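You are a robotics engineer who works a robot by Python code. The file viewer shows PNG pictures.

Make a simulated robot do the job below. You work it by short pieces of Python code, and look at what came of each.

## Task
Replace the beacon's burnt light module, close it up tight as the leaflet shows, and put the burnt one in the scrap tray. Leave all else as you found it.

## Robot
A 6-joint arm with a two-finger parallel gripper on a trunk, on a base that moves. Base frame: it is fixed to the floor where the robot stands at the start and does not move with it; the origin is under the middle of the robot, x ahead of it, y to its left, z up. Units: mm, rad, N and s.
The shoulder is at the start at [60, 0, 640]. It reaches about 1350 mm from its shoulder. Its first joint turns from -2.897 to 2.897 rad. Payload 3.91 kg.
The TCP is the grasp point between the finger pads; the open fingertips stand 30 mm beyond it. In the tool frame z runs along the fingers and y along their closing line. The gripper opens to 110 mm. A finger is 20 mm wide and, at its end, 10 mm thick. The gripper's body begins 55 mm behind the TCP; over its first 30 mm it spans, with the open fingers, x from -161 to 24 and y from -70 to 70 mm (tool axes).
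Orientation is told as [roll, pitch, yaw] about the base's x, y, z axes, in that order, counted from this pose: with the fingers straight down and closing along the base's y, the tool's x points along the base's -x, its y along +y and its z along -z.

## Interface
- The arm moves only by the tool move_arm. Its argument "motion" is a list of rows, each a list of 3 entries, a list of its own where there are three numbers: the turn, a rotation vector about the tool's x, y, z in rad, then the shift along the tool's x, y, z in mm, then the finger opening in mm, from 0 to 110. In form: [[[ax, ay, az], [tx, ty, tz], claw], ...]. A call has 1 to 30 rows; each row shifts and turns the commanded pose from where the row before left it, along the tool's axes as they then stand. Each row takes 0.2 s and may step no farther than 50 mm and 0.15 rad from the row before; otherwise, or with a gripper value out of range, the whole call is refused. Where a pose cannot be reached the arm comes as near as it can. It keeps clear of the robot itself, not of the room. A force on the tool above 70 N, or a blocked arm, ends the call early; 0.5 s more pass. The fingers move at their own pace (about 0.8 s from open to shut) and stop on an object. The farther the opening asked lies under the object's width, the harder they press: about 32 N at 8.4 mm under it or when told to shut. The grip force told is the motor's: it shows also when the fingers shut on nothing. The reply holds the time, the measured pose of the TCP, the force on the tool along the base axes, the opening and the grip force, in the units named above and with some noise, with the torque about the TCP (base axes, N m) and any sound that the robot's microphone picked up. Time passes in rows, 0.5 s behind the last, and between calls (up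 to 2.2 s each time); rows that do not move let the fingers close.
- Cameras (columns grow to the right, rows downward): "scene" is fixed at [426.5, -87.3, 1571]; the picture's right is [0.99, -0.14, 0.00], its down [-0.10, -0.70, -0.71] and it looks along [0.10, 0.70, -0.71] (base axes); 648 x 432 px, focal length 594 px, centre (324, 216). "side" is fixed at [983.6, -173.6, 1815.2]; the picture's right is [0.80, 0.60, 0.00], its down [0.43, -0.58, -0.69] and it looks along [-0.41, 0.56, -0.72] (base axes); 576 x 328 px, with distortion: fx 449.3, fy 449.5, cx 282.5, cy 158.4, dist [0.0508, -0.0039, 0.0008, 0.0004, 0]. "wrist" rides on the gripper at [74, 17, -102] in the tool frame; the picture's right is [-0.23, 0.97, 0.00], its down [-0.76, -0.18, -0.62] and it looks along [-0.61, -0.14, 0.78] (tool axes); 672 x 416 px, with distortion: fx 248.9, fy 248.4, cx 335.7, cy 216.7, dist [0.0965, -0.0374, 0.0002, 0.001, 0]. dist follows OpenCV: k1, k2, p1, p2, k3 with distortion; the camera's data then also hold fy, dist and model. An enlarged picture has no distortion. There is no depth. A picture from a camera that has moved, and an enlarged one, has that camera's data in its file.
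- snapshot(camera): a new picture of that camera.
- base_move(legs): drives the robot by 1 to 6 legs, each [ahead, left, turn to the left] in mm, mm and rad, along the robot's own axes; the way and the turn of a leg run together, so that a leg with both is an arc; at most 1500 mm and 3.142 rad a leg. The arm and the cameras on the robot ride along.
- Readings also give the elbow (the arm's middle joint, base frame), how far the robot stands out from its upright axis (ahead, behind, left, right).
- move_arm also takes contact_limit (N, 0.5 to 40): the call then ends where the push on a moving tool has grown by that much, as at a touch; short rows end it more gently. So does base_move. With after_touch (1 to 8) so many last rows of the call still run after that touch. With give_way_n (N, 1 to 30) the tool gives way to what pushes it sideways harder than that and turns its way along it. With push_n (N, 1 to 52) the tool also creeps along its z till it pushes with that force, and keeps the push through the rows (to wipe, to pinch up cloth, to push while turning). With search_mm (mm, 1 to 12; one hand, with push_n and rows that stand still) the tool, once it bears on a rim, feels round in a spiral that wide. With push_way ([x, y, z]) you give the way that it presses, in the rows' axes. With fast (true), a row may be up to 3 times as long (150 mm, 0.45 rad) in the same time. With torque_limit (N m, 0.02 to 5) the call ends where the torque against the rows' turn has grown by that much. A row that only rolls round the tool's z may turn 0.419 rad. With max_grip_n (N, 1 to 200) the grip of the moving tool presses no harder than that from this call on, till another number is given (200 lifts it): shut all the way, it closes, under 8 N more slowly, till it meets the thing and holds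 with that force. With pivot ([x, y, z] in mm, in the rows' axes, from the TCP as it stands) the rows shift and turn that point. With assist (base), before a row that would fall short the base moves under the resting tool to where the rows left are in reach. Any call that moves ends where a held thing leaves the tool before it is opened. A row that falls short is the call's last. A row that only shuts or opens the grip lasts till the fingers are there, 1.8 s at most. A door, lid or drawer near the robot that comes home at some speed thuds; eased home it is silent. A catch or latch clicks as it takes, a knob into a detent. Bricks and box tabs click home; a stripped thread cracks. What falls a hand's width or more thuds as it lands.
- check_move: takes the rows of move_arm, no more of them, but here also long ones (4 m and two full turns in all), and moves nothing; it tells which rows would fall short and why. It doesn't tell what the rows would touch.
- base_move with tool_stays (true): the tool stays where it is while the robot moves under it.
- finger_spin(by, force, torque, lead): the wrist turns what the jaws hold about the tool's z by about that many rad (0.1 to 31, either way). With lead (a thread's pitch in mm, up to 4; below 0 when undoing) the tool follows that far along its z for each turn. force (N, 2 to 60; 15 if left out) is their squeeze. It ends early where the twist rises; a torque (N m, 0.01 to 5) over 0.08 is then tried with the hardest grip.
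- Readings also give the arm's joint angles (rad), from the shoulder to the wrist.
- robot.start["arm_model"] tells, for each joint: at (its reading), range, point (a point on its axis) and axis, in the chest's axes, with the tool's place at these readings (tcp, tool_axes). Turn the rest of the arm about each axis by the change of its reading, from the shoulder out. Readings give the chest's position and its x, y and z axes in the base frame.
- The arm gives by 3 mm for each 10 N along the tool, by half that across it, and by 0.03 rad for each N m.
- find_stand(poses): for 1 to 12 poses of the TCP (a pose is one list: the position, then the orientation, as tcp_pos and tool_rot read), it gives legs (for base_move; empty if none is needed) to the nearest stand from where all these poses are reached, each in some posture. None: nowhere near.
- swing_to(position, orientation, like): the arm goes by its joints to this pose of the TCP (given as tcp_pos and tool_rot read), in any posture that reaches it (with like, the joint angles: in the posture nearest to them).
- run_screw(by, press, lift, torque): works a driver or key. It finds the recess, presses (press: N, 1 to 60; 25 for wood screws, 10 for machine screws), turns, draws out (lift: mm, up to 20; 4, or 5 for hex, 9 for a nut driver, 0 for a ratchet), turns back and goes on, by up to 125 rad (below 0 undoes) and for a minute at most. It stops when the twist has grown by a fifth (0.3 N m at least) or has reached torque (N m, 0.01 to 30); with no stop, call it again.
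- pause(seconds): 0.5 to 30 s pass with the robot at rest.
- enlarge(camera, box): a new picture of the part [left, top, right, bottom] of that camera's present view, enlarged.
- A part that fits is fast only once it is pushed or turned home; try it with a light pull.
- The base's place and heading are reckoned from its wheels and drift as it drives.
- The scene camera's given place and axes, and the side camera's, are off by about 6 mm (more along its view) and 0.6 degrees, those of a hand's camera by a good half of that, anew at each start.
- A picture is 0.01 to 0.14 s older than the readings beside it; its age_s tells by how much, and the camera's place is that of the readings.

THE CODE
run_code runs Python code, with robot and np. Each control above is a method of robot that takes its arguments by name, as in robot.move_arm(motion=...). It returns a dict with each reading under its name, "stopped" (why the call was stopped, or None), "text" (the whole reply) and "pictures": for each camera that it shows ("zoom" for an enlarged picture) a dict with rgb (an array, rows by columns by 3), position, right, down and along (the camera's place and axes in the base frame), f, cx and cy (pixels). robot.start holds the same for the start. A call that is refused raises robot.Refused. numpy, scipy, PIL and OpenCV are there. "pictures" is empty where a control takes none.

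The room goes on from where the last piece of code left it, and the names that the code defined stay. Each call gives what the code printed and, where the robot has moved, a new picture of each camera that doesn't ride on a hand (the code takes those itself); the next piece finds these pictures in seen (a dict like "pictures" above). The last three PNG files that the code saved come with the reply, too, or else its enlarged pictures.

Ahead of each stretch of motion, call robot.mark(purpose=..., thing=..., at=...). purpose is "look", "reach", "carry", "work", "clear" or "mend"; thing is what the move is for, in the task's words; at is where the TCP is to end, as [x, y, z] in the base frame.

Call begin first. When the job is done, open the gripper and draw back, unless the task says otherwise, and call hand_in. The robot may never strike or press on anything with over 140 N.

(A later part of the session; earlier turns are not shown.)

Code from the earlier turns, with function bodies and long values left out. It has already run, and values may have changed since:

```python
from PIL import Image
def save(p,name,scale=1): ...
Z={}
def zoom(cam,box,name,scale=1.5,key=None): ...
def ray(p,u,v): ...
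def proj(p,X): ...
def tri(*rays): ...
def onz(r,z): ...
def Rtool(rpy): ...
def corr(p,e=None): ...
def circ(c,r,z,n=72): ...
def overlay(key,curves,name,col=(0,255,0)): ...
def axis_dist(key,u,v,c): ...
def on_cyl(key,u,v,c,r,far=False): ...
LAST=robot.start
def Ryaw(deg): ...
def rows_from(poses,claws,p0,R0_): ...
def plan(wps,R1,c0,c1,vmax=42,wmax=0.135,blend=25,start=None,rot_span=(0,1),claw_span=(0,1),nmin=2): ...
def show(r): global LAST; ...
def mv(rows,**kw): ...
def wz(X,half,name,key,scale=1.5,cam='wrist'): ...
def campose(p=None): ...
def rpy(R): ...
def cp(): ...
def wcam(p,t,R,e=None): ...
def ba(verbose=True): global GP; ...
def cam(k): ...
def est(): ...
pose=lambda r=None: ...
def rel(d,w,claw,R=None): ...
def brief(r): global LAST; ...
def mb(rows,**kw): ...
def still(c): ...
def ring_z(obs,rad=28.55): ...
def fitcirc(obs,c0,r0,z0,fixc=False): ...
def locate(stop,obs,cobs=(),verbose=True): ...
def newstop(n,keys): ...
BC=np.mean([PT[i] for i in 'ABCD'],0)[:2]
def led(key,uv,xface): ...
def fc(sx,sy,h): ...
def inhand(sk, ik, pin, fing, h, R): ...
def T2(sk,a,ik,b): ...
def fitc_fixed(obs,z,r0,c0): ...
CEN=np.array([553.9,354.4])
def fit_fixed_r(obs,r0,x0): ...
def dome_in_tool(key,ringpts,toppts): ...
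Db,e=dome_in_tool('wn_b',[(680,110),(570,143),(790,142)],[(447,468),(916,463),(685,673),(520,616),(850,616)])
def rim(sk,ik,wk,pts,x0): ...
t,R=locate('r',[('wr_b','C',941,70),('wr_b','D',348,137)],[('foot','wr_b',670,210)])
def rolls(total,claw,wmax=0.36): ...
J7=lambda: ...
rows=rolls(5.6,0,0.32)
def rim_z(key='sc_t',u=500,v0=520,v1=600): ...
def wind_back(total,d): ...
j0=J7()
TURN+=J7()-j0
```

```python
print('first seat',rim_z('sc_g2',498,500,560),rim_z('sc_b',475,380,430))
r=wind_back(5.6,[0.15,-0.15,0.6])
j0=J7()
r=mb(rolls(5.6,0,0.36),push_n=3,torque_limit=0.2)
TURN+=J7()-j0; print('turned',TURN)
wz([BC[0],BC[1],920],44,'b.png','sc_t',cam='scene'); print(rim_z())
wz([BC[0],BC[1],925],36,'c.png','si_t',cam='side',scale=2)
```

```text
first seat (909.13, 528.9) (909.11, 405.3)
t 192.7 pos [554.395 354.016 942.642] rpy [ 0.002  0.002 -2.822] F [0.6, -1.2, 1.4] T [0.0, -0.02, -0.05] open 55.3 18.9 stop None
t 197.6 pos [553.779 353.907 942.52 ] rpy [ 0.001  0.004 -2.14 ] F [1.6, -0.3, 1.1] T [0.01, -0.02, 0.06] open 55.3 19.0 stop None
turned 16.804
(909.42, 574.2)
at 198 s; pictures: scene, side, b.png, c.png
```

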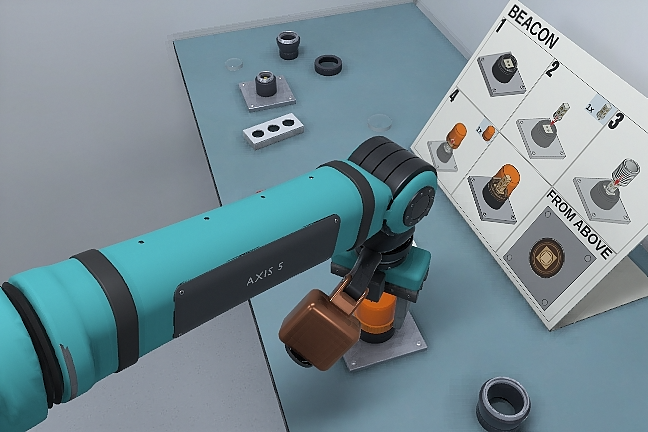

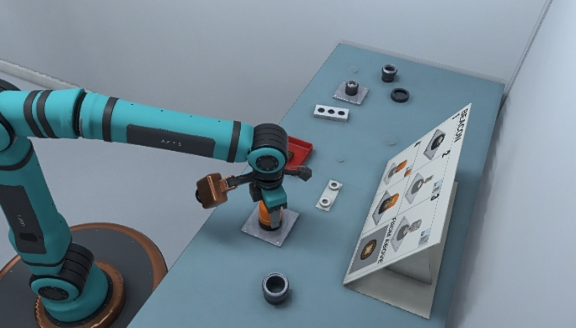

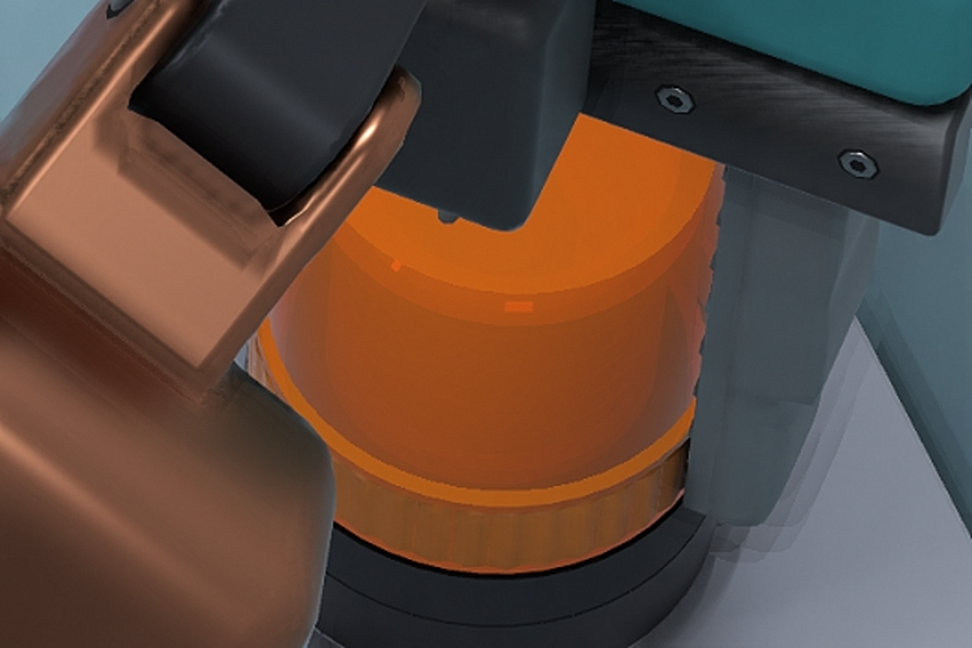

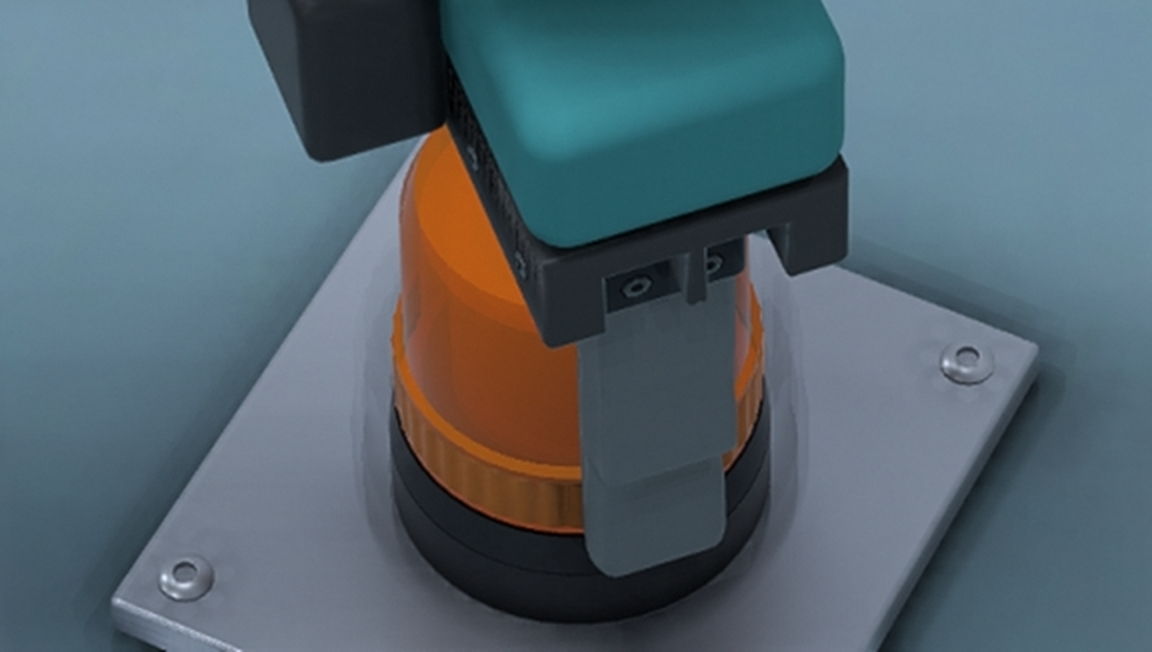

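```python
R=est()[1]
first=rel([0.15,0,1.2],[0,0,0],68,R); first[0]=[0,0,-0.14]
r=mb([still(68),first]+rolls(-2.7,68,0.41)+[still(0)],max_grip_n=30)
j0=J7()
rows=[[[0,0,a],[0,0,a*1.5/6.283],0] for a in [0.1,0.14,0.14,0.14,0.12]+[0.08]*24]
r=mb(rows,torque_limit=0.25)
TURN+=J7()-j0; print('turned',TURN,J7()-j0)
wz([BC[0],BC[1],920],44,'b.png','sc_t',cam='scene'); print(rim_z())
wz([BC[0],BC[1],925],36,'c.png','si_t',cam='side',scale=2)
```

```text
t 201.3 pos [552.617 354.061 941.901] rpy [-0.001 -0.002  0.702] F [1.1, -1.1, 0.4] T [0.03, -0.02, -0.01] open 55.7 32.3 stop None
t 207.1 pos [554.219 354.325 940.338] rpy [-0.002 -0.001 -1.489] F [2.8, -0.8, 1.0] T [0.01, -0.01, -0.29] open 55.7 31.7 stop stopped in row 25: the torque grew by the amount asked; the commanded pose is now the measured one
    ['stopped in row 25: the torque grew by the amount asked; the commanded pose is now the measured one']
turned 18.994999999999997 2.1910000000000003
Traceback (most recent call last):
  File "code69", line 8, in <module>
    wz([BC[0],BC[1],920],44,'b.png','sc_t',cam='scene'); print(rim_z())
                                                               ~~~~~^^
  File "code67", line 6, in rim_z
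    i=idx.max(); v=v0+i+(col[i]-30)/max(col[i]-col[i+1],1e-6)
                                               ~~~^^^^^
IndexError: index 80 is out of bounds for axis 0 with size 80
at 207 s; pictures: scene, side, b.png
```

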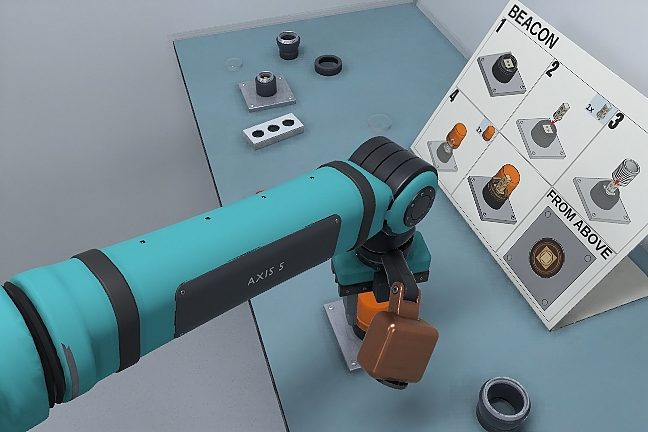

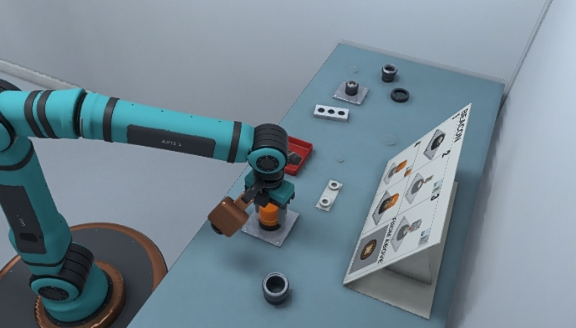

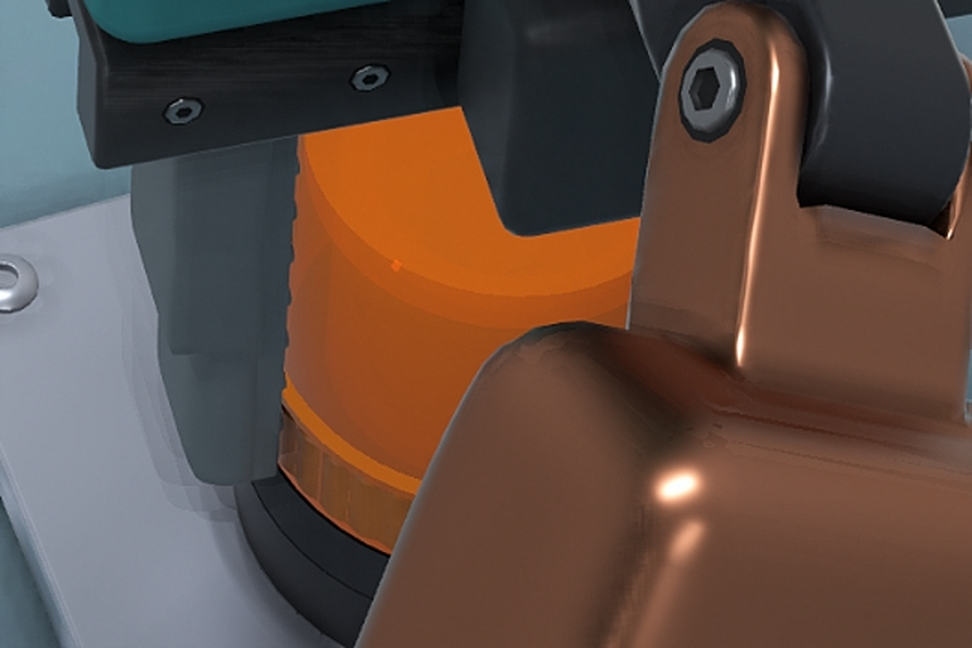

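```python
for i in range(5):
    j0=J7()
    r=mb([[[0,0,0.035],[0,0,0],0]])
    TURN+=J7()-j0; print('  j7',J7(),'turn',round(TURN,3))
    if r['ft_torque'][2]>=0.36: break
wz([BC[0],BC[1],925],36,'c.png','si_t',cam='side',scale=2)
wz([BC[0],BC[1],905],120,'a.png','w_t',scale=1.5)
```

```text
t 207.7 pos [554.267 353.888 941.45 ] rpy [-0.001 -0.001 -1.502] F [0.8, -1.6, 1.2] T [0.05, -0.05, 0.27] open 55.7 32.0 stop None
  j7 2.128 turn 19.011
t 208.3 pos [554.024 354.116 941.125] rpy [-0.001 -0.001 -1.537] F [1.3, -0.3, 1.4] T [0.03, -0.04, 0.33] open 55.7 32.1 stop None
  j7 2.162 turn 19.045
t 208.9 pos [553.775 354.055 940.663] rpy [-0.001 -0.001 -1.572] F [0.4, -0.9, -0.3] T [0.0, -0.03, 0.28] open 55.7 32.1 stop None
  j7 2.197 turn 19.08
t 209.5 pos [553.909 354.534 940.938] rpy [-0.002 -0.001 -1.609] F [0.5, -1.0, 0.3] T [0.01, -0.06, 0.25] open 55.7 31.5 stop None
  j7 2.232 turn 19.115
t 210.1 pos [554.627 354.382 940.885] rpy [-0.002 -0.003 -1.64 ] F [-2.1, 3.8, -0.7] T [0.06, -0.05, 0.41] open 55.7 31.5 stop None
  j7 2.264 turn 19.147
at 210 s; pictures: scene, side, c.png, a.png
```

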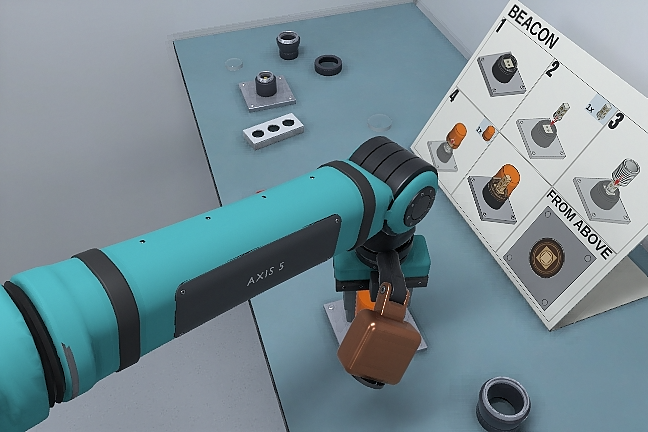

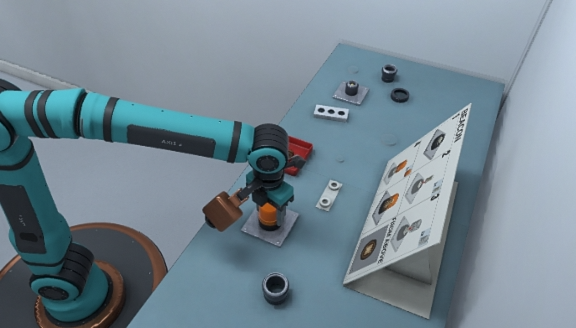

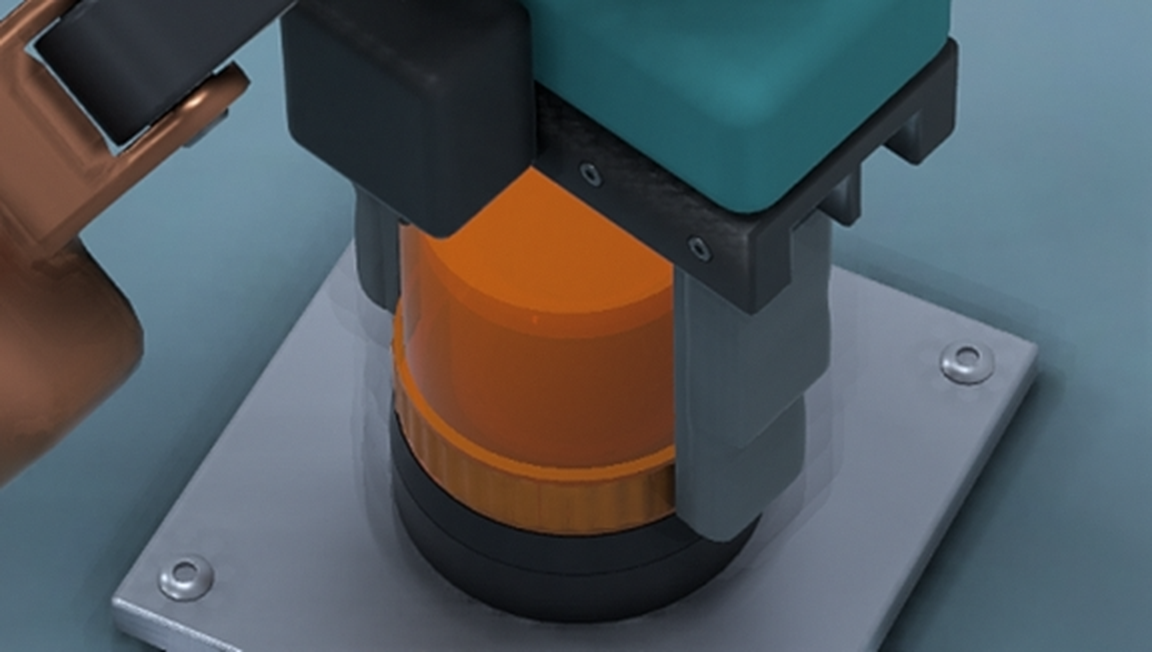

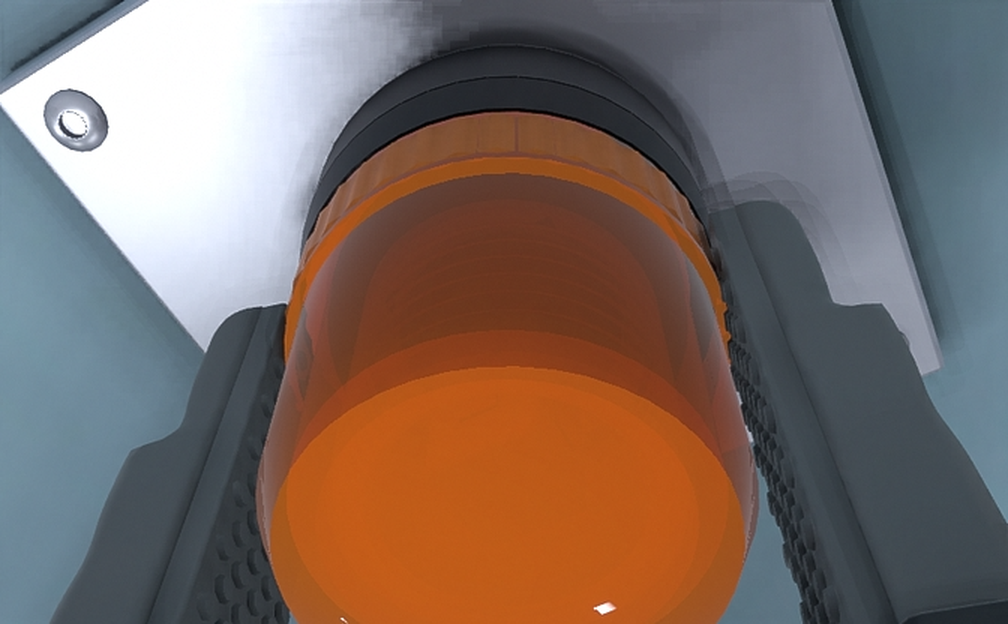

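```python
j0=J7()
r=mb([[[0,0,0.008],[0,0,0],0],still(0),still(0)]); print(J7()-j0)
print('rim now',rim_z('si_t',580,500,570),'at first',rim_z('si_g2',578,440,500),rim_z('si_b',548,330,390))
```

```text
t 210.8 pos [554.303 353.421 941.104] rpy [-0.002  0.001 -1.647] F [0.4, 3.2, 0.8] T [0.06, 0.01, 0.36] open 55.7 31.5 stop None
    ['mean force: [0.49, 3.87, 0.99]']
0.0050000000000003375
rim now (909.2, 534.2) at first (909.19, 470.2) (909.02, 361.6)
at 211 s; pictures: scene, side
```

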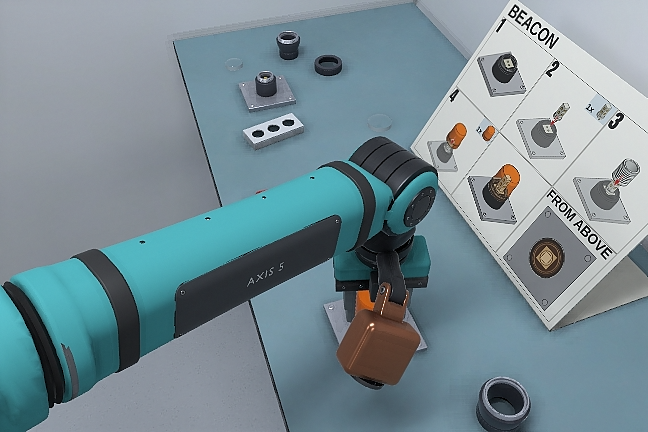

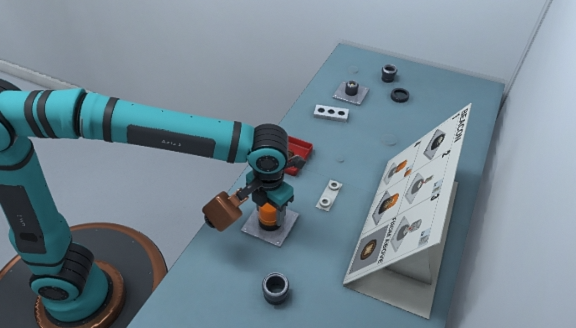

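```python
robot.mark(purpose='clear',thing="beacon's dome",at=[440,440,1090])
r=mb([still(74)])
t,R=est()
rows=plan([[t[0],t[1],1045],[440,440,1090]],R,74,100,vmax=36,blend=35,claw_span=(0.3,1))
r=mb(rows)
p=zoom('scene',[310,265,445,375],'a.png',key='sc_end'); p['cam']='scene'
p=zoom('side',[225,188,321,256],'b.png',scale=2,key='si_end'); p['cam']='side'
zoom('side',[250,120,360,215],'c.png',scale=2)
print('rim at end',rim_z('sc_end',475,380,430),rim_z('si_end',548,330,390),'at first',rim_z('sc_b',475,380,430),rim_z('si_b',548,330,390))
```

```text
t 211.8 pos [553.046 354.855 940.464] rpy [-0.003 -0.001 -1.647] F [0.0, -0.1, -0.2] T [0.01, -0.01, 0.03] open 73.5 0.1 stop None
    ['mean force: [-0.2, 0.43, -0.05]']
t 214.3 pos [ 441.674  441.57  1091.121] rpy [ 0.006 -0.003 -1.66 ] F [0.3, 0.5, 0.9] T [0.01, 0.01, 0.0] open 99.6 0.0 stop None
rim at end (909.1, 405.3) (909.08, 361.4) at first (909.11, 405.3) (909.02, 361.6)
at 214 s; pictures: scene, side, a.png, b.png, c.png
```

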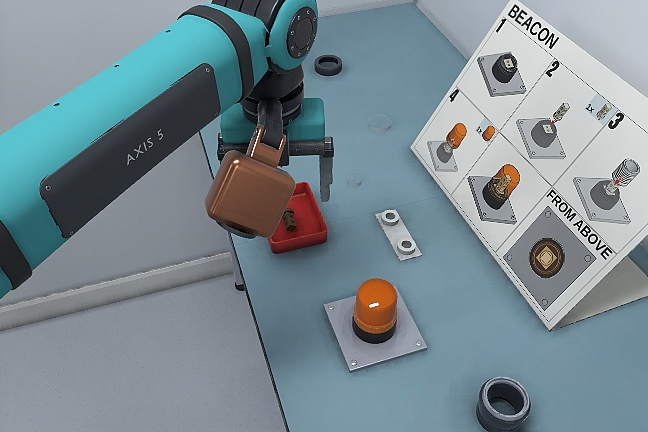

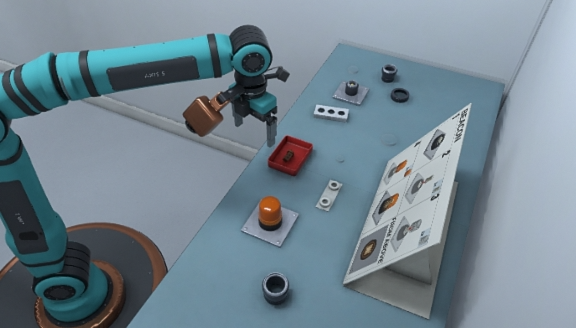

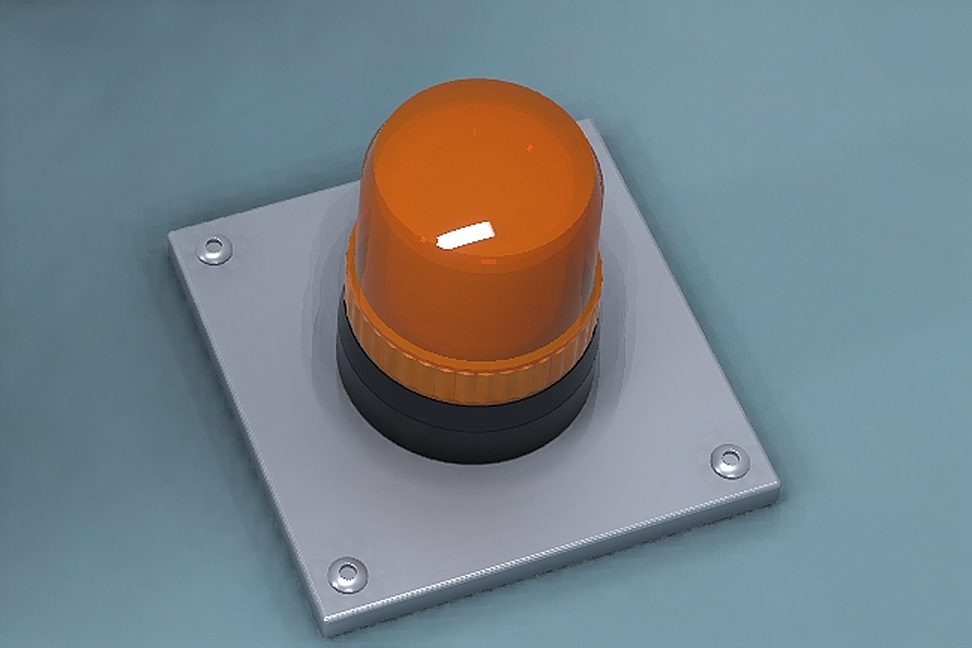

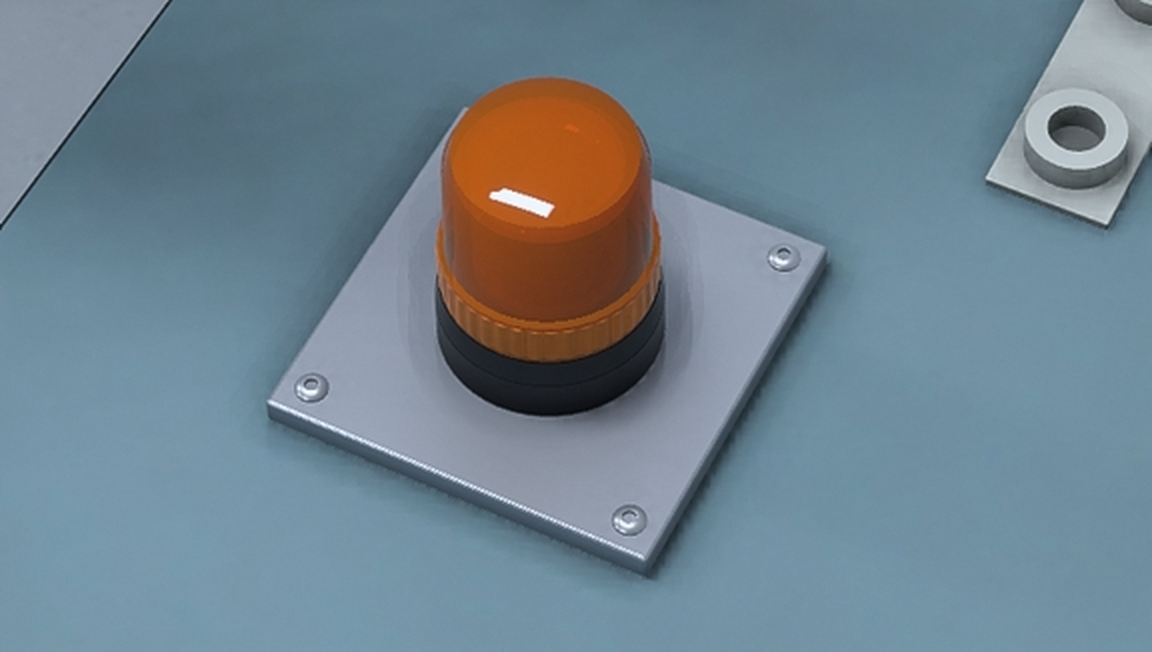

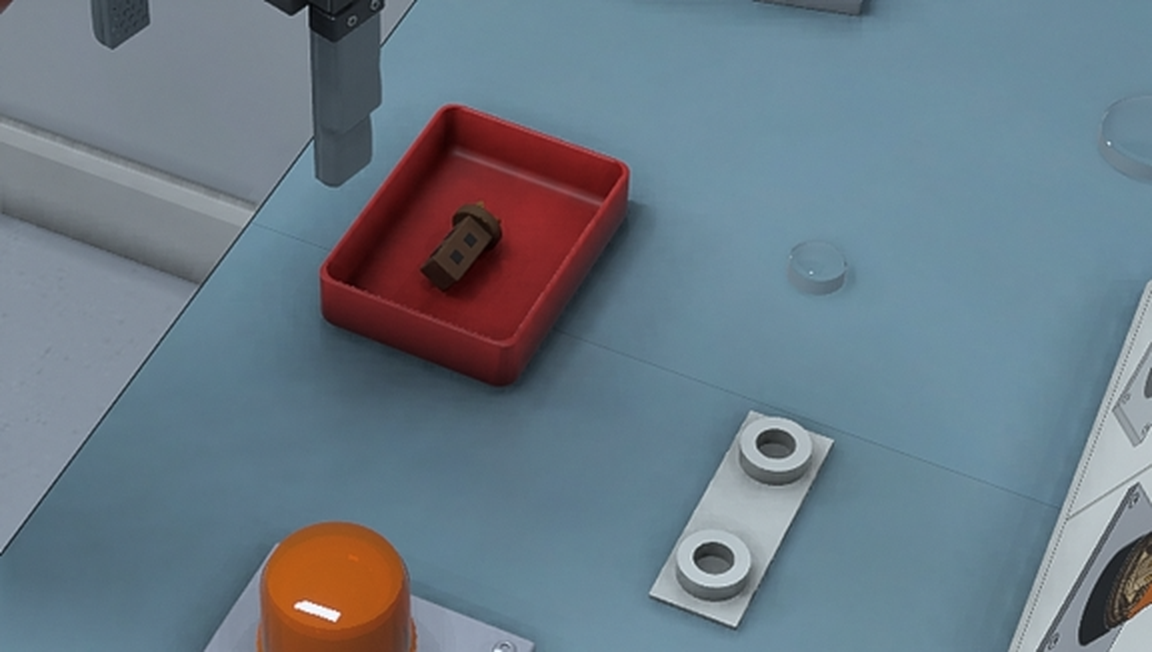

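Request:
hand_in()

```text
Handed in.
```

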